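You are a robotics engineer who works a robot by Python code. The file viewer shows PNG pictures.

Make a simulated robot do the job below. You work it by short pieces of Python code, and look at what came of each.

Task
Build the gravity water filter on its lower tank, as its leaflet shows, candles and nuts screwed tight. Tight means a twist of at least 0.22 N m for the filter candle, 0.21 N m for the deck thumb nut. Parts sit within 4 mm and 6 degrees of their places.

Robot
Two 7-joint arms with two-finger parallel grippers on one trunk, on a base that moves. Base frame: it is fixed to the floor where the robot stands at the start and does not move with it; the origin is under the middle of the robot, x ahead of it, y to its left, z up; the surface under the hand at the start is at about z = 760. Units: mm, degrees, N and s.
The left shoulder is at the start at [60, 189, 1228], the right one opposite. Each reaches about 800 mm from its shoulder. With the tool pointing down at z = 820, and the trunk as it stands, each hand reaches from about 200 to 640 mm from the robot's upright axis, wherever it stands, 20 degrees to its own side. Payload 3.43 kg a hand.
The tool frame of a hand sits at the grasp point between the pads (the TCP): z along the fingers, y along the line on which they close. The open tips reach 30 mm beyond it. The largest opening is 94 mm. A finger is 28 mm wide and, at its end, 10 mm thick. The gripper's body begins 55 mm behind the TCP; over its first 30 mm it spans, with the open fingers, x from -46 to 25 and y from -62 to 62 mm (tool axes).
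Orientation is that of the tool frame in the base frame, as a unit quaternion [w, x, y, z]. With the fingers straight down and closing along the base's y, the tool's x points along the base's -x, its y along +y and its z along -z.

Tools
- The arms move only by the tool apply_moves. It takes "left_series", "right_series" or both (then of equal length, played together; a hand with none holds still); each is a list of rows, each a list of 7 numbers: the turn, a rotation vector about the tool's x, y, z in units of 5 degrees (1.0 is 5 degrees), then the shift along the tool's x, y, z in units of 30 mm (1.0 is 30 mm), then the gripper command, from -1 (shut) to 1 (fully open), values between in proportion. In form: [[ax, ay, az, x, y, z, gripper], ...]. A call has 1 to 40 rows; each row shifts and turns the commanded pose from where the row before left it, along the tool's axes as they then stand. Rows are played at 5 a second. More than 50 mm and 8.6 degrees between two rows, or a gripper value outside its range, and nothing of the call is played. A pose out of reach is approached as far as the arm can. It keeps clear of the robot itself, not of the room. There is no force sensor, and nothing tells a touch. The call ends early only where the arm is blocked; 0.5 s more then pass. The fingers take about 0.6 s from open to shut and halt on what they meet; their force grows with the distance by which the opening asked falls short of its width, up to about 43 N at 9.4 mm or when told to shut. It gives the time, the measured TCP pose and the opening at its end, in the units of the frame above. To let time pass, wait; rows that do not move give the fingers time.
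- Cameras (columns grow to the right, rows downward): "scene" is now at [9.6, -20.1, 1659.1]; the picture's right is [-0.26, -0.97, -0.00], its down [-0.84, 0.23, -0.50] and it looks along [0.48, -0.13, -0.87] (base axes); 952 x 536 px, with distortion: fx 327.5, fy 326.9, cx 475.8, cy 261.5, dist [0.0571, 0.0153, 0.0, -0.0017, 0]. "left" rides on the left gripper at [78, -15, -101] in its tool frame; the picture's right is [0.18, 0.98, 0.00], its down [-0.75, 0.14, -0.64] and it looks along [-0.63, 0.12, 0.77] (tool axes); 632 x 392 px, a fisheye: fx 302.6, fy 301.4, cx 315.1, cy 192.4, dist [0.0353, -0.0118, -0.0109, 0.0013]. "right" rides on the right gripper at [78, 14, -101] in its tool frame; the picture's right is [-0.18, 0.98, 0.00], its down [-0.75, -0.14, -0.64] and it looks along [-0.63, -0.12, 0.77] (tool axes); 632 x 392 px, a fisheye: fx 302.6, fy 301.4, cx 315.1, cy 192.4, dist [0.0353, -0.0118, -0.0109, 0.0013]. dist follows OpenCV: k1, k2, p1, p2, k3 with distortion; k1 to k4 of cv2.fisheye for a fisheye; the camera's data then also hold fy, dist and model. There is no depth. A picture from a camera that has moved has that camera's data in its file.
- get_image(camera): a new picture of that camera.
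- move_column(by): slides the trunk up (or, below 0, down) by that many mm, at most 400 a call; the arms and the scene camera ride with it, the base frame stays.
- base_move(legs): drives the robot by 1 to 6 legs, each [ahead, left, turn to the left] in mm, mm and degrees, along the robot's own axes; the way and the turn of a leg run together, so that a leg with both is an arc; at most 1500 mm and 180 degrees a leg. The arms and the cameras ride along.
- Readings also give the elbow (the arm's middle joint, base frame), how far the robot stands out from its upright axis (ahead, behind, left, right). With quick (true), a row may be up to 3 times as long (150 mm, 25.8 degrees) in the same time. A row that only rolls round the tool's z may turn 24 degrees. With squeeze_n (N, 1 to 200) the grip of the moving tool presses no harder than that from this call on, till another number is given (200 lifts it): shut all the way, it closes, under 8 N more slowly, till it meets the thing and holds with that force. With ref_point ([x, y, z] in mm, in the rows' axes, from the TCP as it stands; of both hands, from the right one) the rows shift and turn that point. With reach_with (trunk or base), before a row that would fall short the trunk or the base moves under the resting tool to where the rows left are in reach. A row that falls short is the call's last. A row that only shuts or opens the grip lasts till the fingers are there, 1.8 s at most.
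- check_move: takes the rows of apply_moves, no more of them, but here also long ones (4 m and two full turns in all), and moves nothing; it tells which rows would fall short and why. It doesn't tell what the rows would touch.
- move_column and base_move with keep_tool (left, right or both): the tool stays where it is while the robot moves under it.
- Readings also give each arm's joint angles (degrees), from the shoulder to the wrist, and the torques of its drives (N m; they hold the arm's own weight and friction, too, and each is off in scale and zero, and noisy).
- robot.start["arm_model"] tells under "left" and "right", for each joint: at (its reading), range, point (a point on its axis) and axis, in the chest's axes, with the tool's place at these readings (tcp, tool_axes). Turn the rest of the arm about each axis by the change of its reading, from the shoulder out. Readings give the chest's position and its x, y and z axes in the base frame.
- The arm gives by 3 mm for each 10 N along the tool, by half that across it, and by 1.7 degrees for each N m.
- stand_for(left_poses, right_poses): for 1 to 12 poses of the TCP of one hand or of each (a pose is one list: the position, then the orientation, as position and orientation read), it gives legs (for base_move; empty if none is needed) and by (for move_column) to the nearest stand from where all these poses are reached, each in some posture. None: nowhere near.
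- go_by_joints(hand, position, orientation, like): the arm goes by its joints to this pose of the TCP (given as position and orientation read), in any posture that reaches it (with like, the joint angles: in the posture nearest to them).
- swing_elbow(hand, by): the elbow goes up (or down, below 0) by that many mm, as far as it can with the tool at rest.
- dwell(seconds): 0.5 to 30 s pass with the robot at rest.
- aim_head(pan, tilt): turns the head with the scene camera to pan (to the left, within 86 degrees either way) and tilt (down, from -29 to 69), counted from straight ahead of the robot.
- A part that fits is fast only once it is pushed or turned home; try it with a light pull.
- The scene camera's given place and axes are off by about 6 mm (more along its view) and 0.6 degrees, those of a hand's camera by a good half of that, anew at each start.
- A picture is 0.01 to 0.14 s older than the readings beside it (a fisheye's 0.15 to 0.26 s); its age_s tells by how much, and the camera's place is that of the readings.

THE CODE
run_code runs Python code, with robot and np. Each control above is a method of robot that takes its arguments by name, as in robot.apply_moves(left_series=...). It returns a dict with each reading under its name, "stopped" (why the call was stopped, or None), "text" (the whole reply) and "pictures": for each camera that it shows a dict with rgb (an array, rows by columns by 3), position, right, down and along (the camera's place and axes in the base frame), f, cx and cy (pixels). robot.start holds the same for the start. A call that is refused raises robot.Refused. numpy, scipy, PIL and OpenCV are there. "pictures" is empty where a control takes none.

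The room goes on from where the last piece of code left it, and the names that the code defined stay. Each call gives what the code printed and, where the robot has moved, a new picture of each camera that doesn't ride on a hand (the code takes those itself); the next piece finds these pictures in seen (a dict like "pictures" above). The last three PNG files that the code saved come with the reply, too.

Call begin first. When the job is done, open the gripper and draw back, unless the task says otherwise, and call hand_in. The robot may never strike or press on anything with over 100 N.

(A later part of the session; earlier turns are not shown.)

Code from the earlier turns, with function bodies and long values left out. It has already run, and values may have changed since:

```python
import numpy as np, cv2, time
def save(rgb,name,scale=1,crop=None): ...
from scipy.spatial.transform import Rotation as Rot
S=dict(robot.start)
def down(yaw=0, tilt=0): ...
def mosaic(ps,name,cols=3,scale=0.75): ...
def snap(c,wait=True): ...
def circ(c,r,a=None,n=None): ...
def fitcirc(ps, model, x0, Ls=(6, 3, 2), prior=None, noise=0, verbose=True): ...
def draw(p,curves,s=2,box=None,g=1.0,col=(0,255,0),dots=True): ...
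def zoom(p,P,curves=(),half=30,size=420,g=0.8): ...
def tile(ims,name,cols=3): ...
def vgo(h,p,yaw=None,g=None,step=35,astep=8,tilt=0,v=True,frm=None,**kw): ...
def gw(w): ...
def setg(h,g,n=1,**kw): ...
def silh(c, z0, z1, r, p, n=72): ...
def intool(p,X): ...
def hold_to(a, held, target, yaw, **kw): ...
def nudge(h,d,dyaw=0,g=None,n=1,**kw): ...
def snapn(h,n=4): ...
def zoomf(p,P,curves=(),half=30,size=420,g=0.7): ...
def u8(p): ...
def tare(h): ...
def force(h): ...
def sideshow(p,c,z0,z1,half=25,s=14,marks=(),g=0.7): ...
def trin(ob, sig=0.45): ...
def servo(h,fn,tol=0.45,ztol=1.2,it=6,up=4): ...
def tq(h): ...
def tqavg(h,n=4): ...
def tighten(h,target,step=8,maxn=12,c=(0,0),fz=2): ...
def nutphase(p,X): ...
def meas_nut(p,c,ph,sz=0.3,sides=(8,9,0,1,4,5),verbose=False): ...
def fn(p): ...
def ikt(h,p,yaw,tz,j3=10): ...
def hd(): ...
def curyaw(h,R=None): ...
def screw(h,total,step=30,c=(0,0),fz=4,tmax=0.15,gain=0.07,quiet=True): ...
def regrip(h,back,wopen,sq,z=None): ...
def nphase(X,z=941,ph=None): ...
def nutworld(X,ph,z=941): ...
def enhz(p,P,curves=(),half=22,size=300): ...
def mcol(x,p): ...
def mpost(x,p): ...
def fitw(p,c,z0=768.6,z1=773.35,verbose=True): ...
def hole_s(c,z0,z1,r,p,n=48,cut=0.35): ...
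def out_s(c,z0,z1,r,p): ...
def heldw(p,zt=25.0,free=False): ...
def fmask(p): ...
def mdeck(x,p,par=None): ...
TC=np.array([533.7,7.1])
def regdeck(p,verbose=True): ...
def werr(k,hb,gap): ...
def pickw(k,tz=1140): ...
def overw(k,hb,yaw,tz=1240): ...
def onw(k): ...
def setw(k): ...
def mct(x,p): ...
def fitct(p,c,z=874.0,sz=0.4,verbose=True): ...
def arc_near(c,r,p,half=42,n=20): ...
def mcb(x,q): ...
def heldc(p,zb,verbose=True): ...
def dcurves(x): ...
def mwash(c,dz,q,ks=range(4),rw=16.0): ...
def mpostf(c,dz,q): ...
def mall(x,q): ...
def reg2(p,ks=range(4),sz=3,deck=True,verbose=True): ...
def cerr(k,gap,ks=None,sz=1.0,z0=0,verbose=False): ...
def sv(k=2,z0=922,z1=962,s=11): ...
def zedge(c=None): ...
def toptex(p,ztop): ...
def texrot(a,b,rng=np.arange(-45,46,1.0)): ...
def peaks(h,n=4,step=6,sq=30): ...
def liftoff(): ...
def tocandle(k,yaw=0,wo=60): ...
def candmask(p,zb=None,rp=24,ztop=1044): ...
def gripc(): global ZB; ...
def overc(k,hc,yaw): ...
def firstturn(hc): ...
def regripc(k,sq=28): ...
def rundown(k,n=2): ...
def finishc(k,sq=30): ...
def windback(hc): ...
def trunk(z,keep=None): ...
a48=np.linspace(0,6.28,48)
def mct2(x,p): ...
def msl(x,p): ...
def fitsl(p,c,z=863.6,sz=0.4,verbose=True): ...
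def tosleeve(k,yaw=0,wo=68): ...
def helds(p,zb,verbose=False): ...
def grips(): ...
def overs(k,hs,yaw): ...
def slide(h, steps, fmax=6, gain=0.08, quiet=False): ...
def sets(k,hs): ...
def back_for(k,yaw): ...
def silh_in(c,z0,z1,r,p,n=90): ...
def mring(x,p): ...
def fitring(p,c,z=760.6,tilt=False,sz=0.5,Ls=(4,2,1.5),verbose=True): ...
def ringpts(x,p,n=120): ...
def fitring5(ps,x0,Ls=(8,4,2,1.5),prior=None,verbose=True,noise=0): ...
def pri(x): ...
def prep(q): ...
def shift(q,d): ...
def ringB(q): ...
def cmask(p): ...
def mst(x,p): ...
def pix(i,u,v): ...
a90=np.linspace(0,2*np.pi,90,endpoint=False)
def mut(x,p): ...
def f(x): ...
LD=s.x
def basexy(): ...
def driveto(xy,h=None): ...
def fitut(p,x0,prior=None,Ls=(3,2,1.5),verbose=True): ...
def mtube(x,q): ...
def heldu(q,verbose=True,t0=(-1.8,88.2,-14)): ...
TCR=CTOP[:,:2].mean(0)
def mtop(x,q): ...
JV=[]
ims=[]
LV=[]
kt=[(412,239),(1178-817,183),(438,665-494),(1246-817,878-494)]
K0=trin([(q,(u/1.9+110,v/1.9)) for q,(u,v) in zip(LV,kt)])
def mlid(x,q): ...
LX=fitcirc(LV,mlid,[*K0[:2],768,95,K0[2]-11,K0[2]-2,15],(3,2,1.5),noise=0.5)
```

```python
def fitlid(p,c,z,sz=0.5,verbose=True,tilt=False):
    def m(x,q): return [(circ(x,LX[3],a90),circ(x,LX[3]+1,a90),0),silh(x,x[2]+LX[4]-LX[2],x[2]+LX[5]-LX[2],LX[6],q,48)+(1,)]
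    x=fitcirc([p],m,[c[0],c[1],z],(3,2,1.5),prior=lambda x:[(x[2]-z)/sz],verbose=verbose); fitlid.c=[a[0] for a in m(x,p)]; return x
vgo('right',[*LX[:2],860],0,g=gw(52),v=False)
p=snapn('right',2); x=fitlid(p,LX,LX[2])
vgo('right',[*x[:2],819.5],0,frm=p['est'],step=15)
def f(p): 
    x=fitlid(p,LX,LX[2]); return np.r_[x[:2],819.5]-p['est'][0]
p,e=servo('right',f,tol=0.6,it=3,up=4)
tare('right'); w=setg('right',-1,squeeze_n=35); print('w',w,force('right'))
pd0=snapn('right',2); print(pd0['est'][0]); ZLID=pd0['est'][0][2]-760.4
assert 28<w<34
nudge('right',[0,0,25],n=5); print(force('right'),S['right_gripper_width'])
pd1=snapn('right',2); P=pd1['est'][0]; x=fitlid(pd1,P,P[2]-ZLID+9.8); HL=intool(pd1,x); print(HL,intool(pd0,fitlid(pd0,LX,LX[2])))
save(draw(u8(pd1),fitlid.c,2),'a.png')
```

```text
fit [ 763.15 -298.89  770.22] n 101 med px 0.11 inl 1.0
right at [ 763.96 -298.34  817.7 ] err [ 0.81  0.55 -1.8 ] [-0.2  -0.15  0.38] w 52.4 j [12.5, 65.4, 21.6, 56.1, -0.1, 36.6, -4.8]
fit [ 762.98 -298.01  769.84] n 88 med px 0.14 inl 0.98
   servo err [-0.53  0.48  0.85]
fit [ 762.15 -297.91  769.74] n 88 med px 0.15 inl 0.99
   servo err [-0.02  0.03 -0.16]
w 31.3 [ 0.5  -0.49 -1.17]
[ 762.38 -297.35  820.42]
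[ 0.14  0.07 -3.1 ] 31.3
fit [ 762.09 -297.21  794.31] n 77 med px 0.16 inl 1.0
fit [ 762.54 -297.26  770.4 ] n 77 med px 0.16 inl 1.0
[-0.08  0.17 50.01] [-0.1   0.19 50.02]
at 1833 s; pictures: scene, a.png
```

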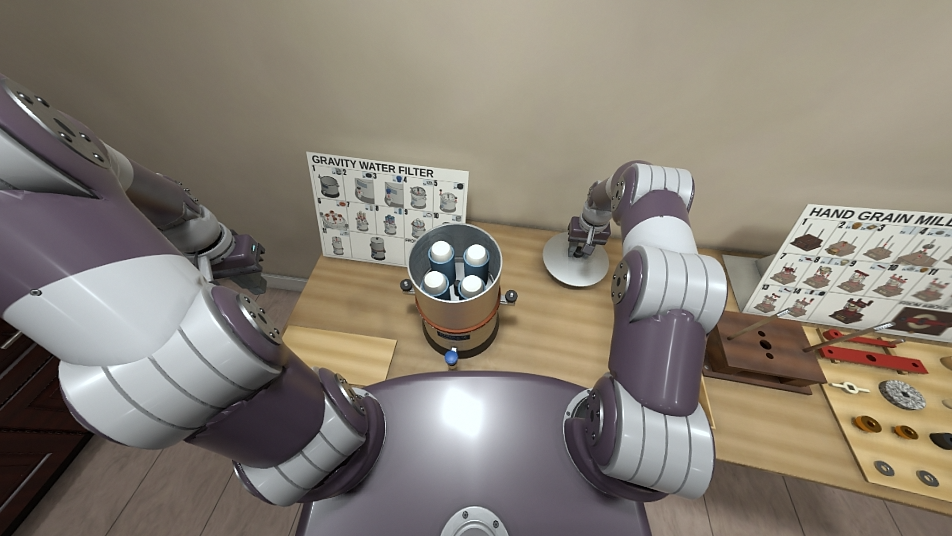

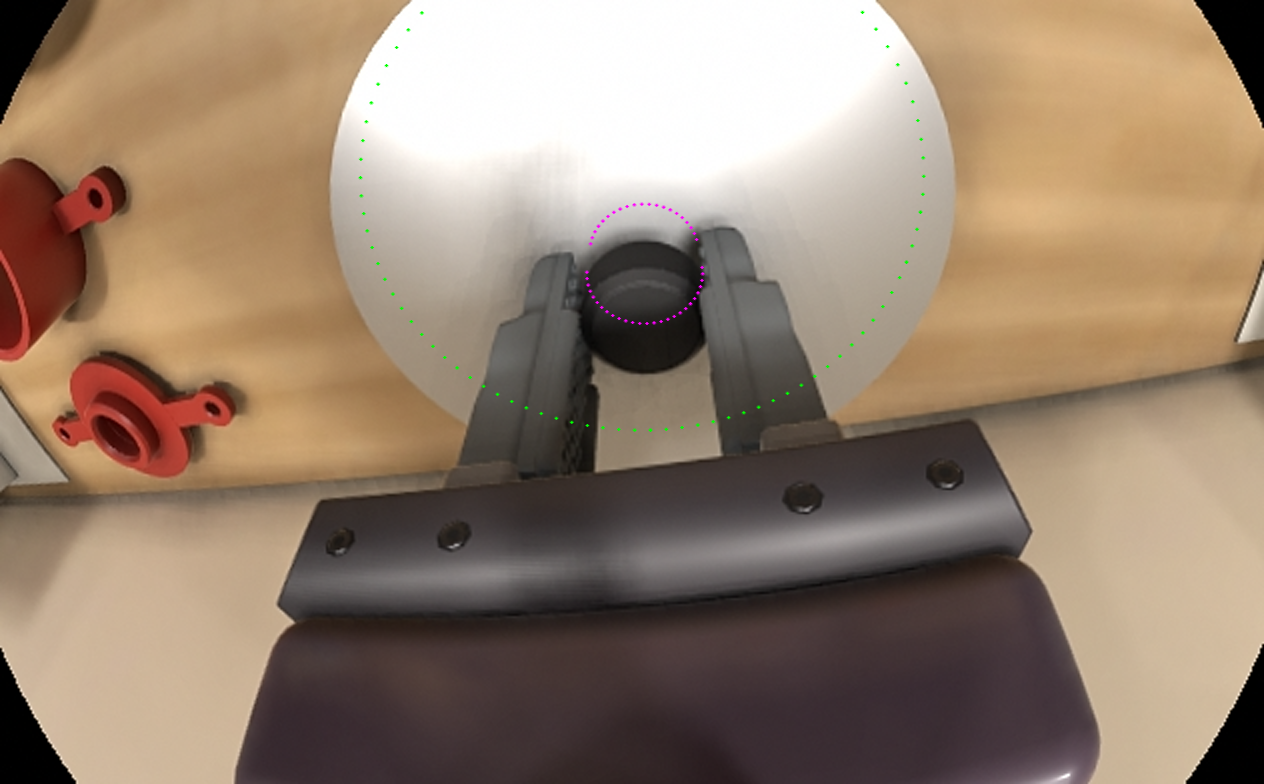

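```python
vgo('right',[650,-290,960],0,step=20)
trunk(1375)
p=snapn('right',2); print(p['est'][0]); assert p['est'][0][2]>1145
TU=np.array([533.3,8.0])
hold_to(p,HL,[*TU,1105],0,step=20)
p=snapn('right',2); P,R=p['est']; x=fitlid(p,P,P[2]-50); print(intool(p,x),x,S['right_gripper_width'])
save(draw(u8(p),fitlid.c+[circ([*TU,1068],91,a90)],2),'a.png')
```

```text
right at [ 650.85 -291.09  959.7 ] err [ 0.85 -1.09 -0.3 ] [ 0.27 -0.18 -0.2 ] w 31.3 j [12.9, 24.3, 32.6, 93.2, 0.6, 29.7, -5.3]
trunk 1373.2 None [ 445.9  373.4 1243. ] [ 650.35 -290.64 1154.7 ]
[ 650.6  -291.37 1154.75]
right at [ 532.96    9.31 1155.3 ] err [-0.25  1.48  0.29] [ 0.27 -0.18 -0.2 ] w 31.3 j [-37.1, 23.1, 32.4, 95.6, 0.1, 28.4, 45.2]
fit [ 533.59    9.85 1105.75] n 69 med px 0.24 inl 0.94
[-0.06  0.43 50.16] [ 533.59    9.85 1105.75] 31.3
at 1843 s; pictures: scene, a.png
```

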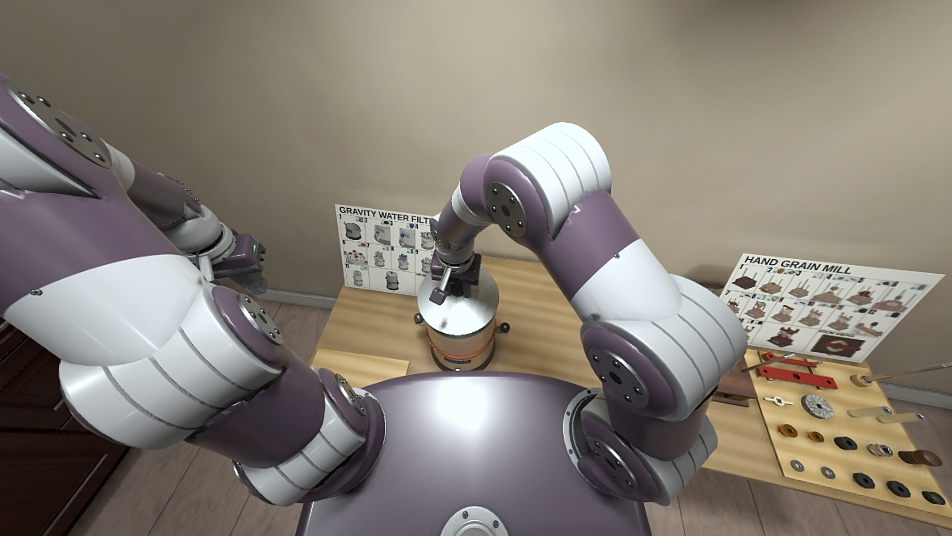

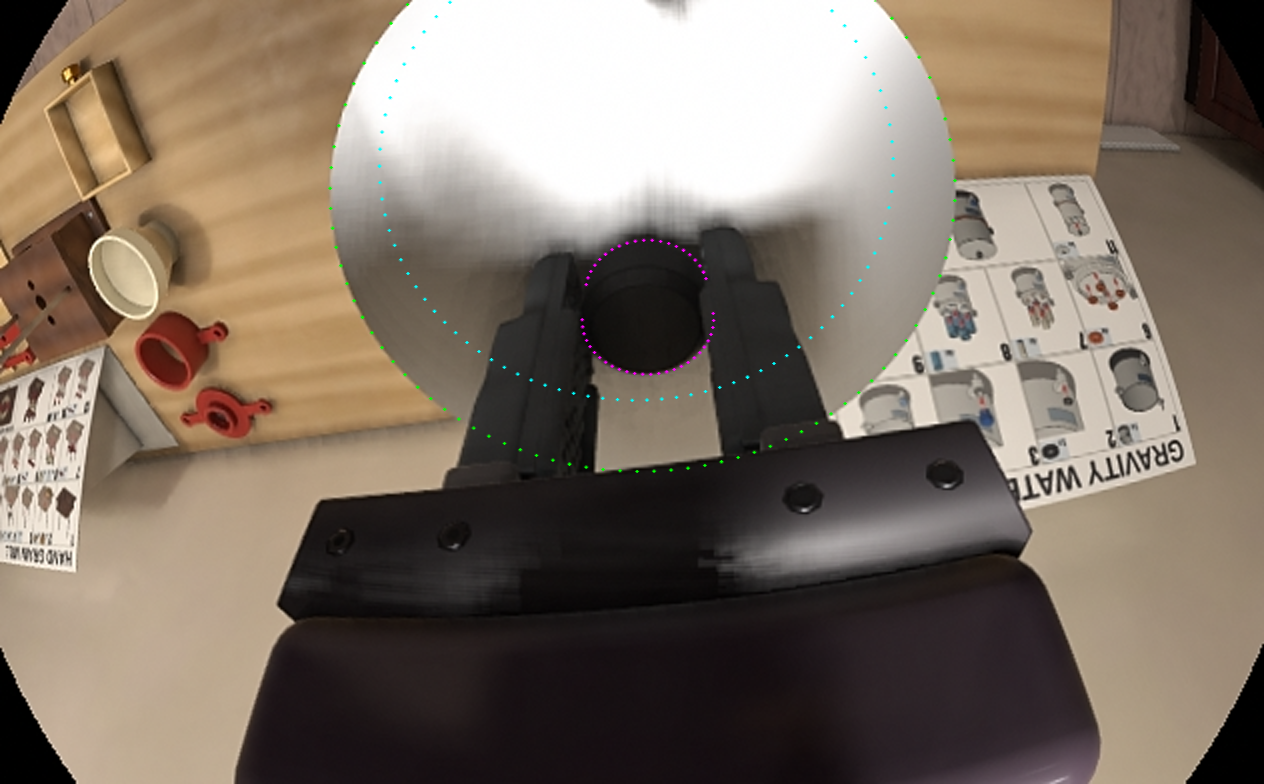

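```python
def f(p):
    P,R=p['est']; return np.r_[TU,1082]-(P+R@HL)
nudge('right',f(p),n=4)
p,e=servo('right',f,tol=0.6,it=4,up=4)
ok=slide('right',[1.6]*14,fmax=5)
p=snapn('right',2); P,R=p['est']; print(P,P+R@HL,Rot.from_matrix(R@down(0).T).as_rotvec(degrees=True))
```

```text
servo err [ 0.92 -0.04  0.8 ]
   servo err [-1.17  1.9  -0.16]
   servo err [ 0.32 -0.85  0.06]
   servo err [ 0.44 -0.87 -0.17]
[[ 534.3    7.7 1129.9   -0.3    0.1    0.1]
 [ 533.5    9.1 1128.6   -0.1   -0.3    0.9]
 [ 534.3    7.9 1127.     0.2   -0.    -0.2]
 [ 533.5    7.9 1125.1    0.5    0.2   -0.8]
 [ 534.3    8.2 1123.8   -0.5    0.2    0.2]
 [ 532.8    7.4 1123.2    0.2    0.3   -0.5]
 [ 534.5    7.6 1121.9    0.1   -1.4    4.7]
 [ 534.2    7.5 1121.9   -0.    -1.4    8. ]]
[ 533.84    7.72 1122.15] [ 534.03    7.82 1072.14] [-0.08 -0.12 -0.17]
at 1855 s; pictures: scene
```

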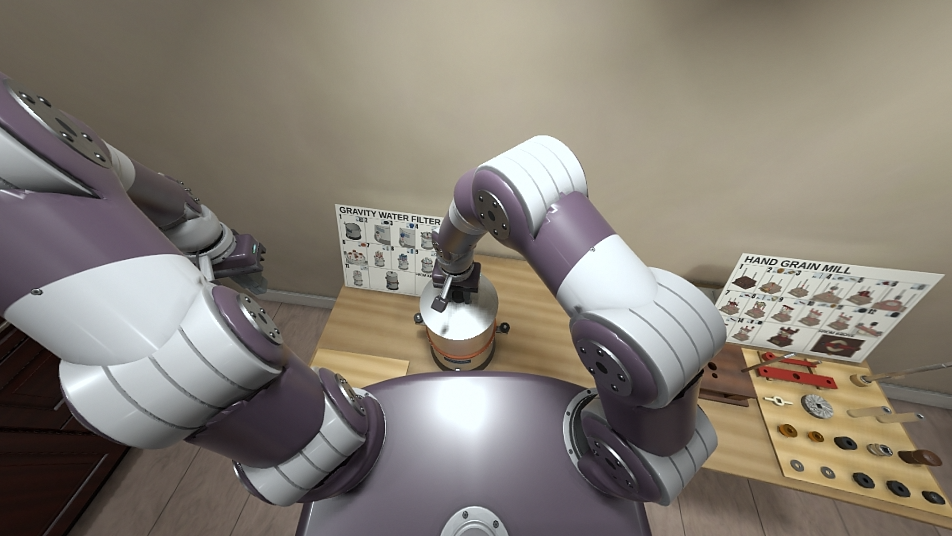

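```python
nudge('right',[0,0,2],n=2)
setg('right',gw(55),n=2,squeeze_n=200)
nudge('right',[0,0,75],n=3)
FV=[]
for (x,y,z,yw) in [(520,0,1215,0),(534,0,1215,90),(534,10,1215,-70)]:
    vgo('right',[x,y,z],yw,g=1,v=False); FV.append(snapn('right',2))
def mlid5(x,q):
    Rr=Rot.from_rotvec([x[3],x[4],0],degrees=True).as_matrix(); k=np.array(x[:3])+Rr@[0,0,31]
    return [(circ(x[:3],LX[3],a90,Rr),circ(x[:3],LX[3]+1,a90,Rr),0),silh(k,x[2]+LX[4]-LX[2],x[2]+LX[5]-LX[2],LX[6],q,48)+(1,)]
xl5=fitcirc(FV,mlid5,[*TU,1072,0,0],(3,2,1.5),noise=0.5)
vgo('right',[580,-200,1200],20,g=-1,v=False)
GV=[]
for (x,y,z,yw) in [(610,-230,1055,42),(520,-240,1040,28)]:
    vgo('right',[x,y,z],yw); GV.append(snapn('right',4))
ims=[]
for q in GV:
    v=q['position'][:2]-TU; a0=np.arctan2(v[1],v[0]); c=TU+93*np.array([np.cos(a0),np.sin(a0)])
    ims.append(sideshow(q,c,1045,1100,70,11,(),0.8))
save(np.vstack(ims),'a.png'); mosaic([u8(q) for q in GV+FV[:2]],'b.png',2,1.2)
```

```text
fit [ 534.31    8.13 1072.46    0.05   -0.04] n 342 med px 0.12 inl 0.96
right at [ 609.83 -230.57 1054.2 ] err [-0.17 -0.57 -0.8 ] [ 0.21  0.53 -0.61] w 0.1 j [3.4, 33.2, 41.3, 92.7, 1.4, 13.2, -38.3]
right at [ 520.61 -240.07 1040.3 ] err [ 0.61 -0.07  0.3 ] [-0.42 -0.19  0.57] w 0.1 j [3.5, 25.9, 52.0, 105.2, 5.8, -3.2, -29.8]
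at 1874 s; pictures: scene, a.png, b.png
```

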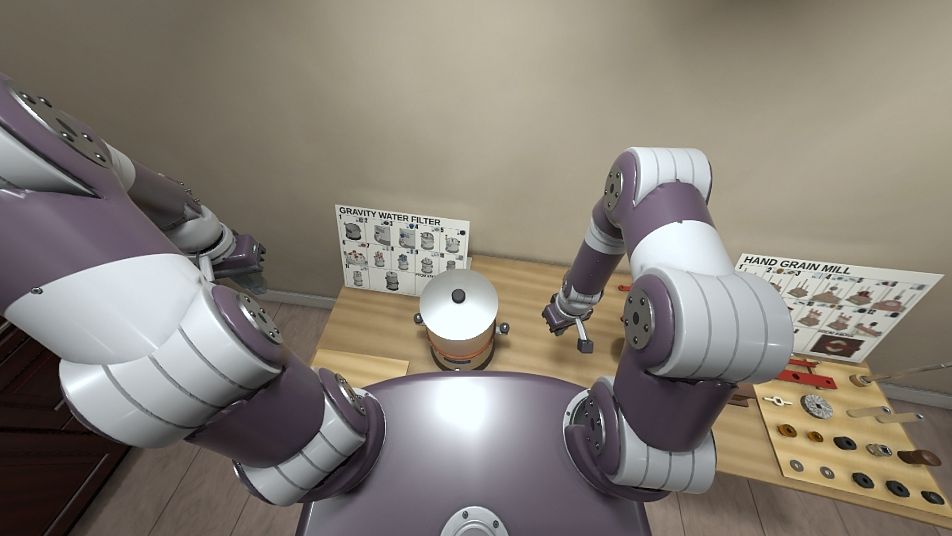

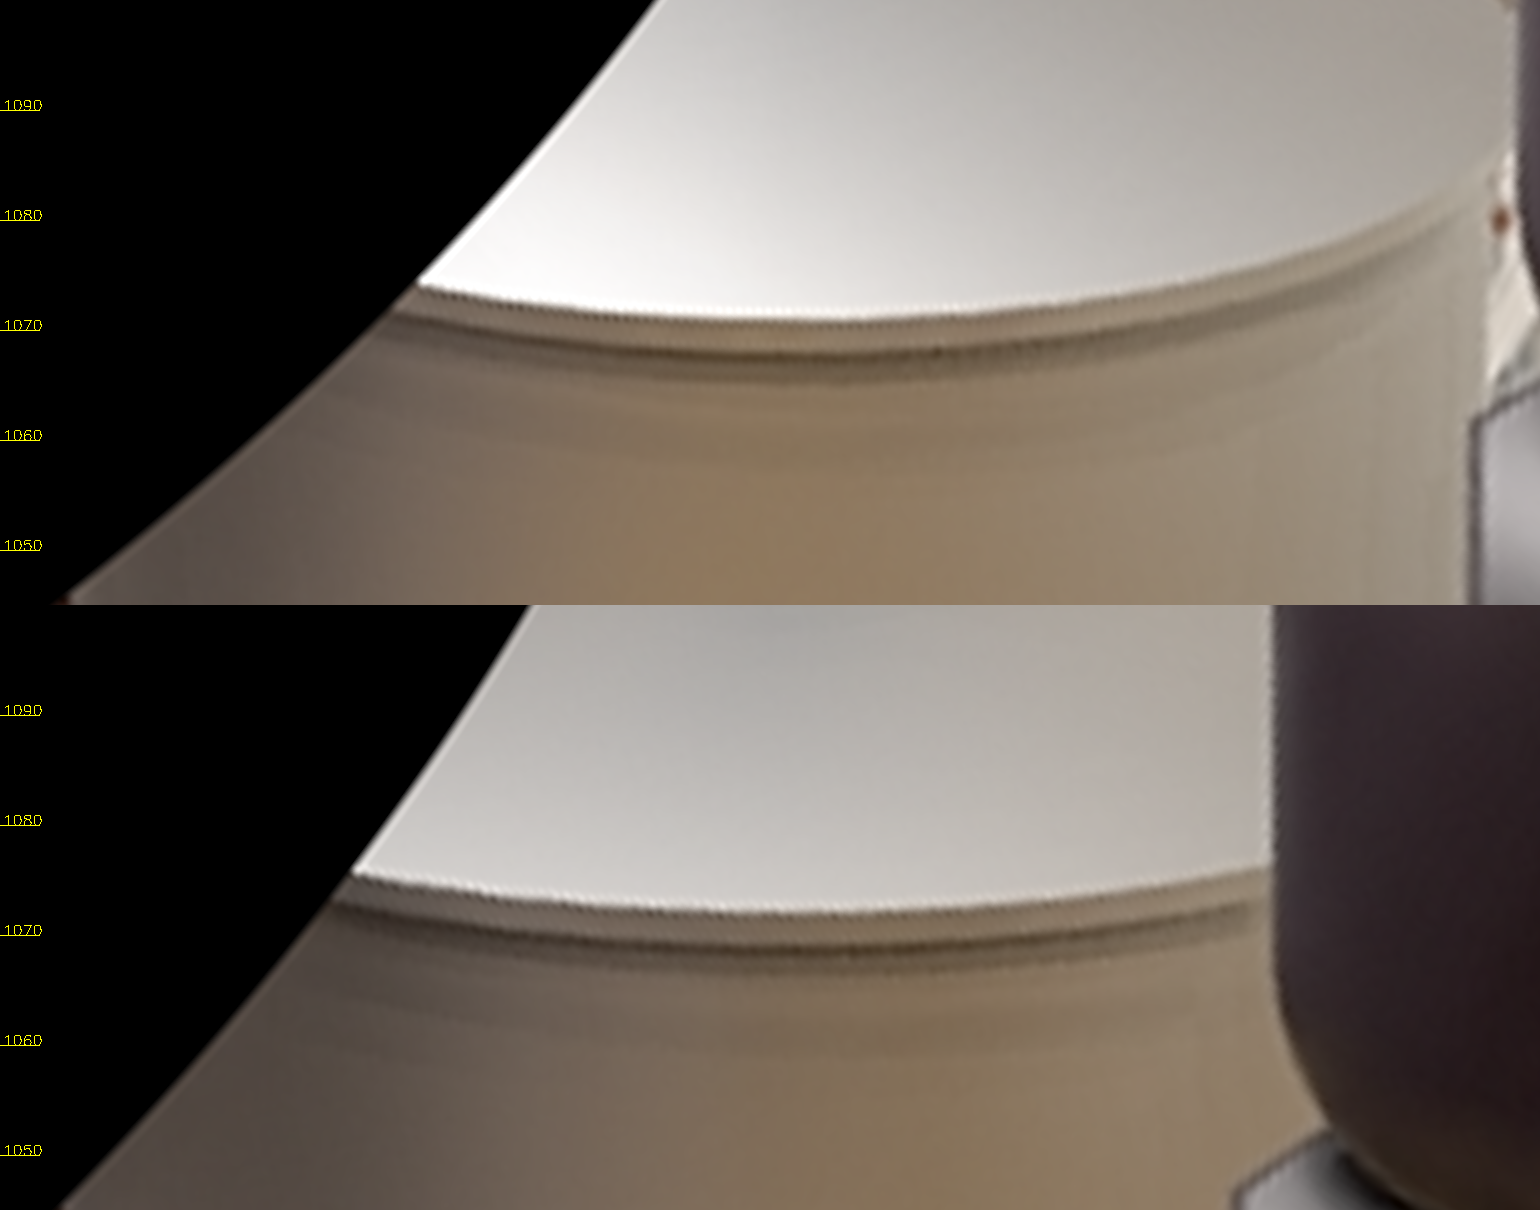

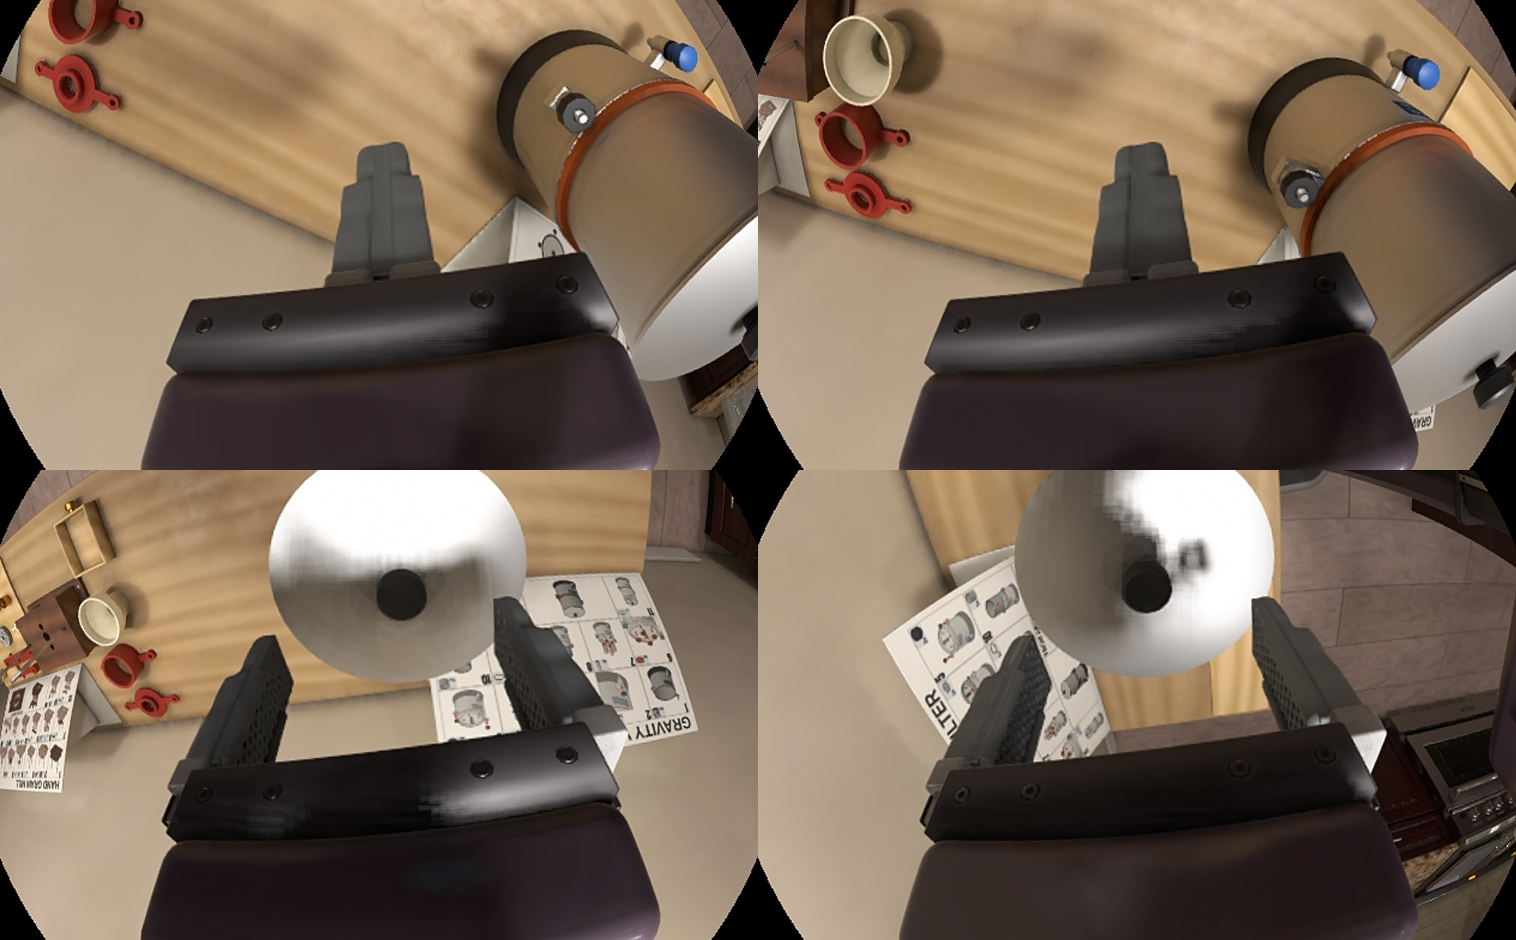

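```python
vgo('right',[570,-290,1180],10,g=1)
setg('left',1,n=2)
driveto([0,0],0)
vgo('right',[330,-420,1230],-20,g=1)
vgo('left',[280,440,1230],20,g=1)
trunk(1290)
ps=snap('scene'); print(S['left_gripper_width'],S['right_gripper_width'])
s0=robot.start['pictures']['scene']['rgb']
save(np.vstack([cv2.resize(s0[60:460,150:952],None,fx=1.8,fy=1.8,interpolation=cv2.INTER_CUBIC),cv2.resize(u8(ps)['rgb'][60:460,150:952],None,fx=1.8,fy=1.8,interpolation=cv2.INTER_CUBIC)]),'a.png')
save(zoom(ps,[*TC,930],[],70,900,0.9),'b.png')
```

```text
right at [ 569.22 -291.36 1181.5 ] err [-0.78 -1.36  1.5 ] [ 0.22  0.06 -0.02] w 93.9 j [14.2, 9.2, 35.2, 111.8, 0.6, 23.6, -16.8]
None [4.73 1.92] -0.3000000000000007 [ 326.45  412.81 1243.3 ] [ 355.1 -262.9 1180.3]
right at [ 327.09 -419.01 1229.7 ] err [-2.91  0.99 -0.3 ] [ 0.   -0.11  0.04] w 93.9 j [40.6, 12.0, 27.8, 103.0, 0.3, 37.2, -20.9]
left at [ 281.45  439.88 1229.7 ] err [ 1.45 -0.12 -0.3 ] [-0.21 -0.08  0.08] w 94.1 j [49.2, 16.4, 15.4, 115.4, 0.5, 32.9, -29.4]
trunk 1289.9 None [ 279.87  439.27 1144.7 ] [ 327.79 -419.17 1143.8 ]
94.1 93.9
at 1884 s; pictures: scene, a.png, b.png
```

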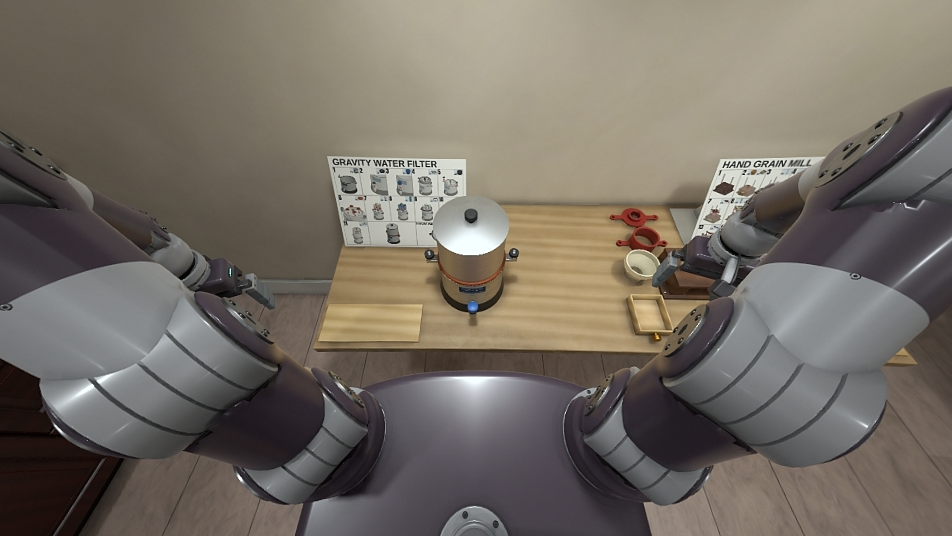

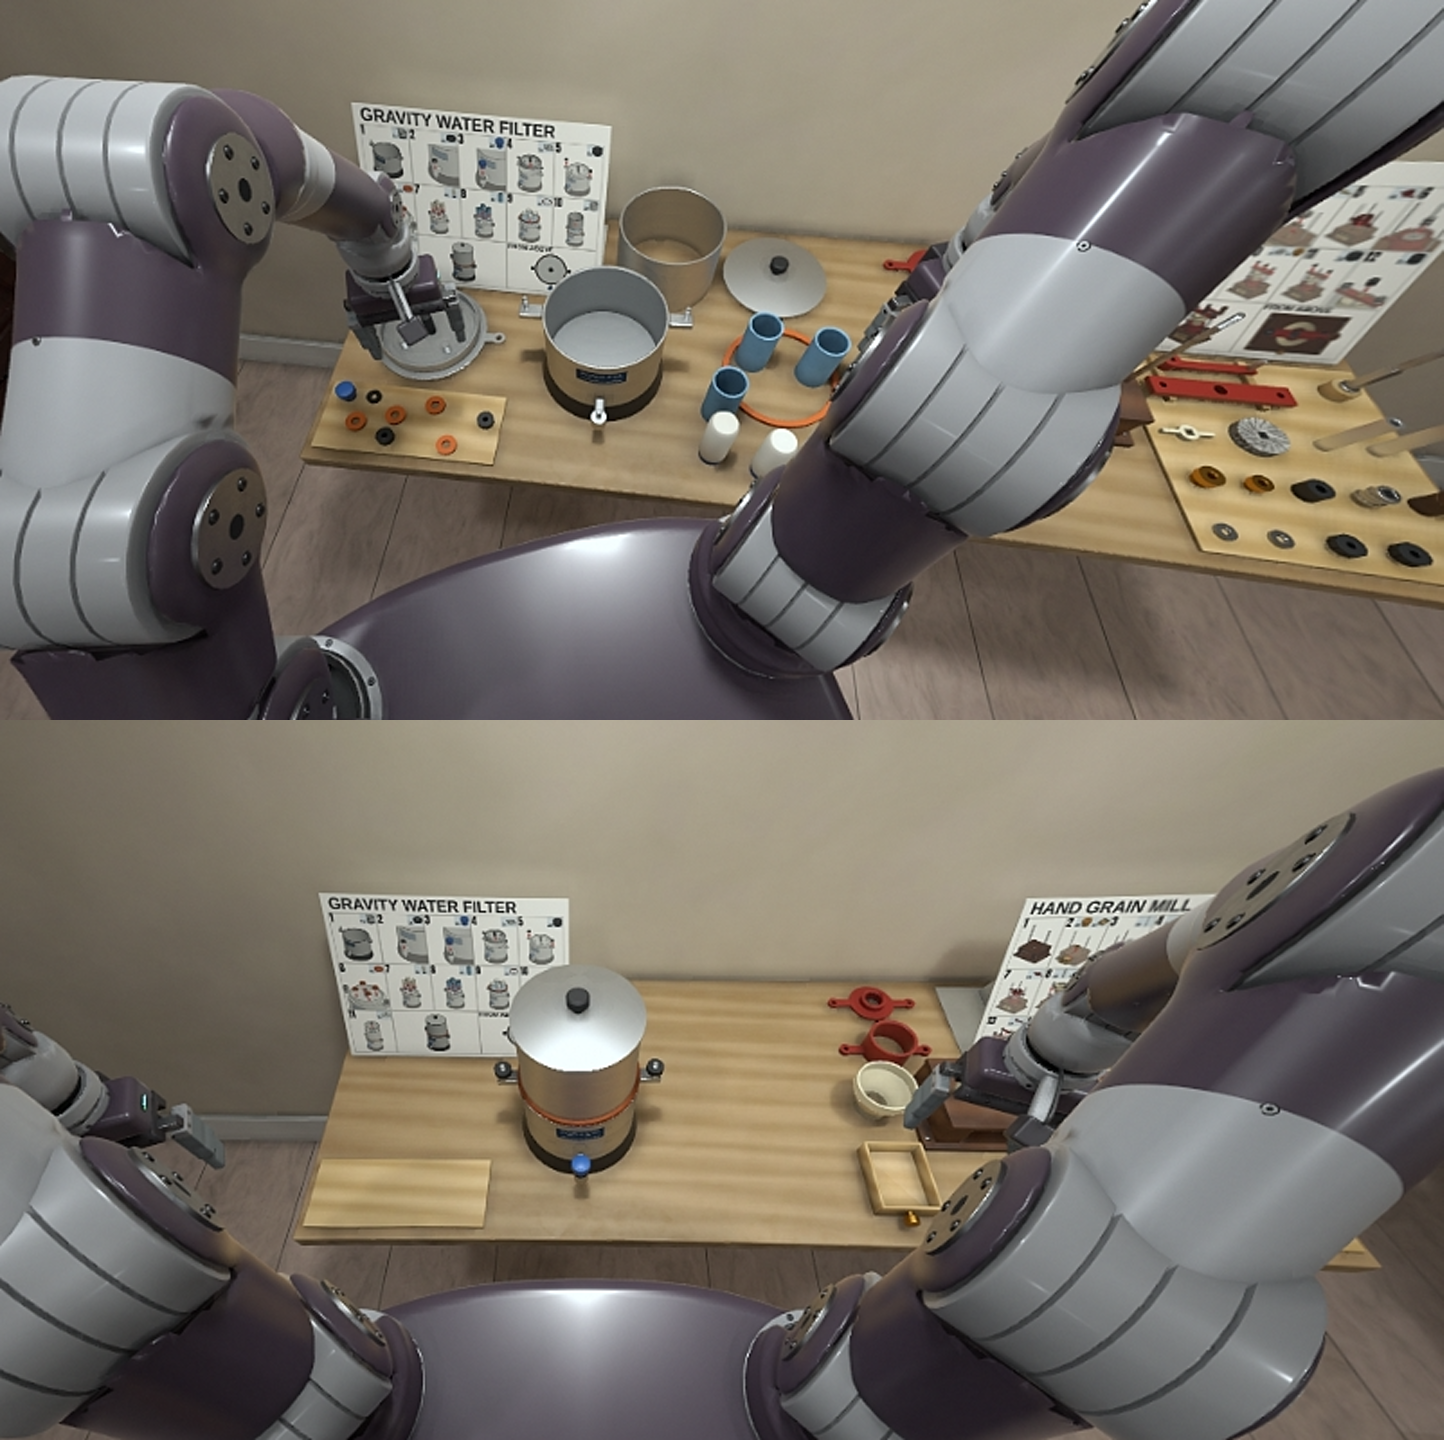

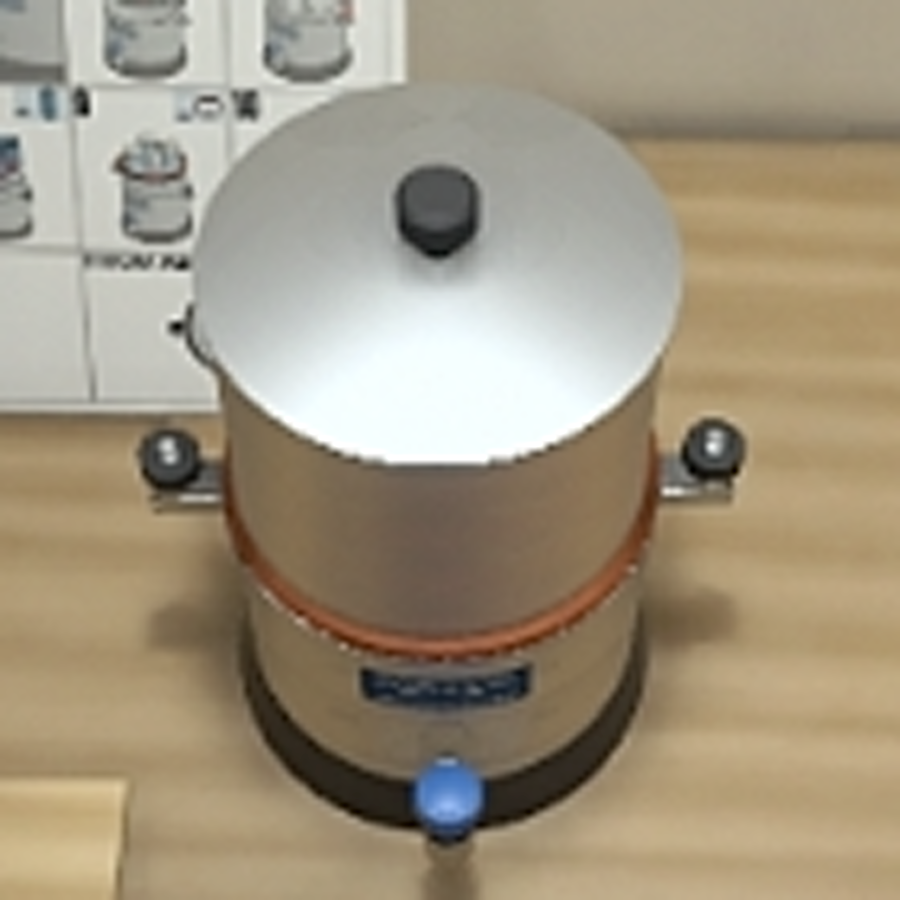

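Request:
hand_in()

```text
Handed in.
```

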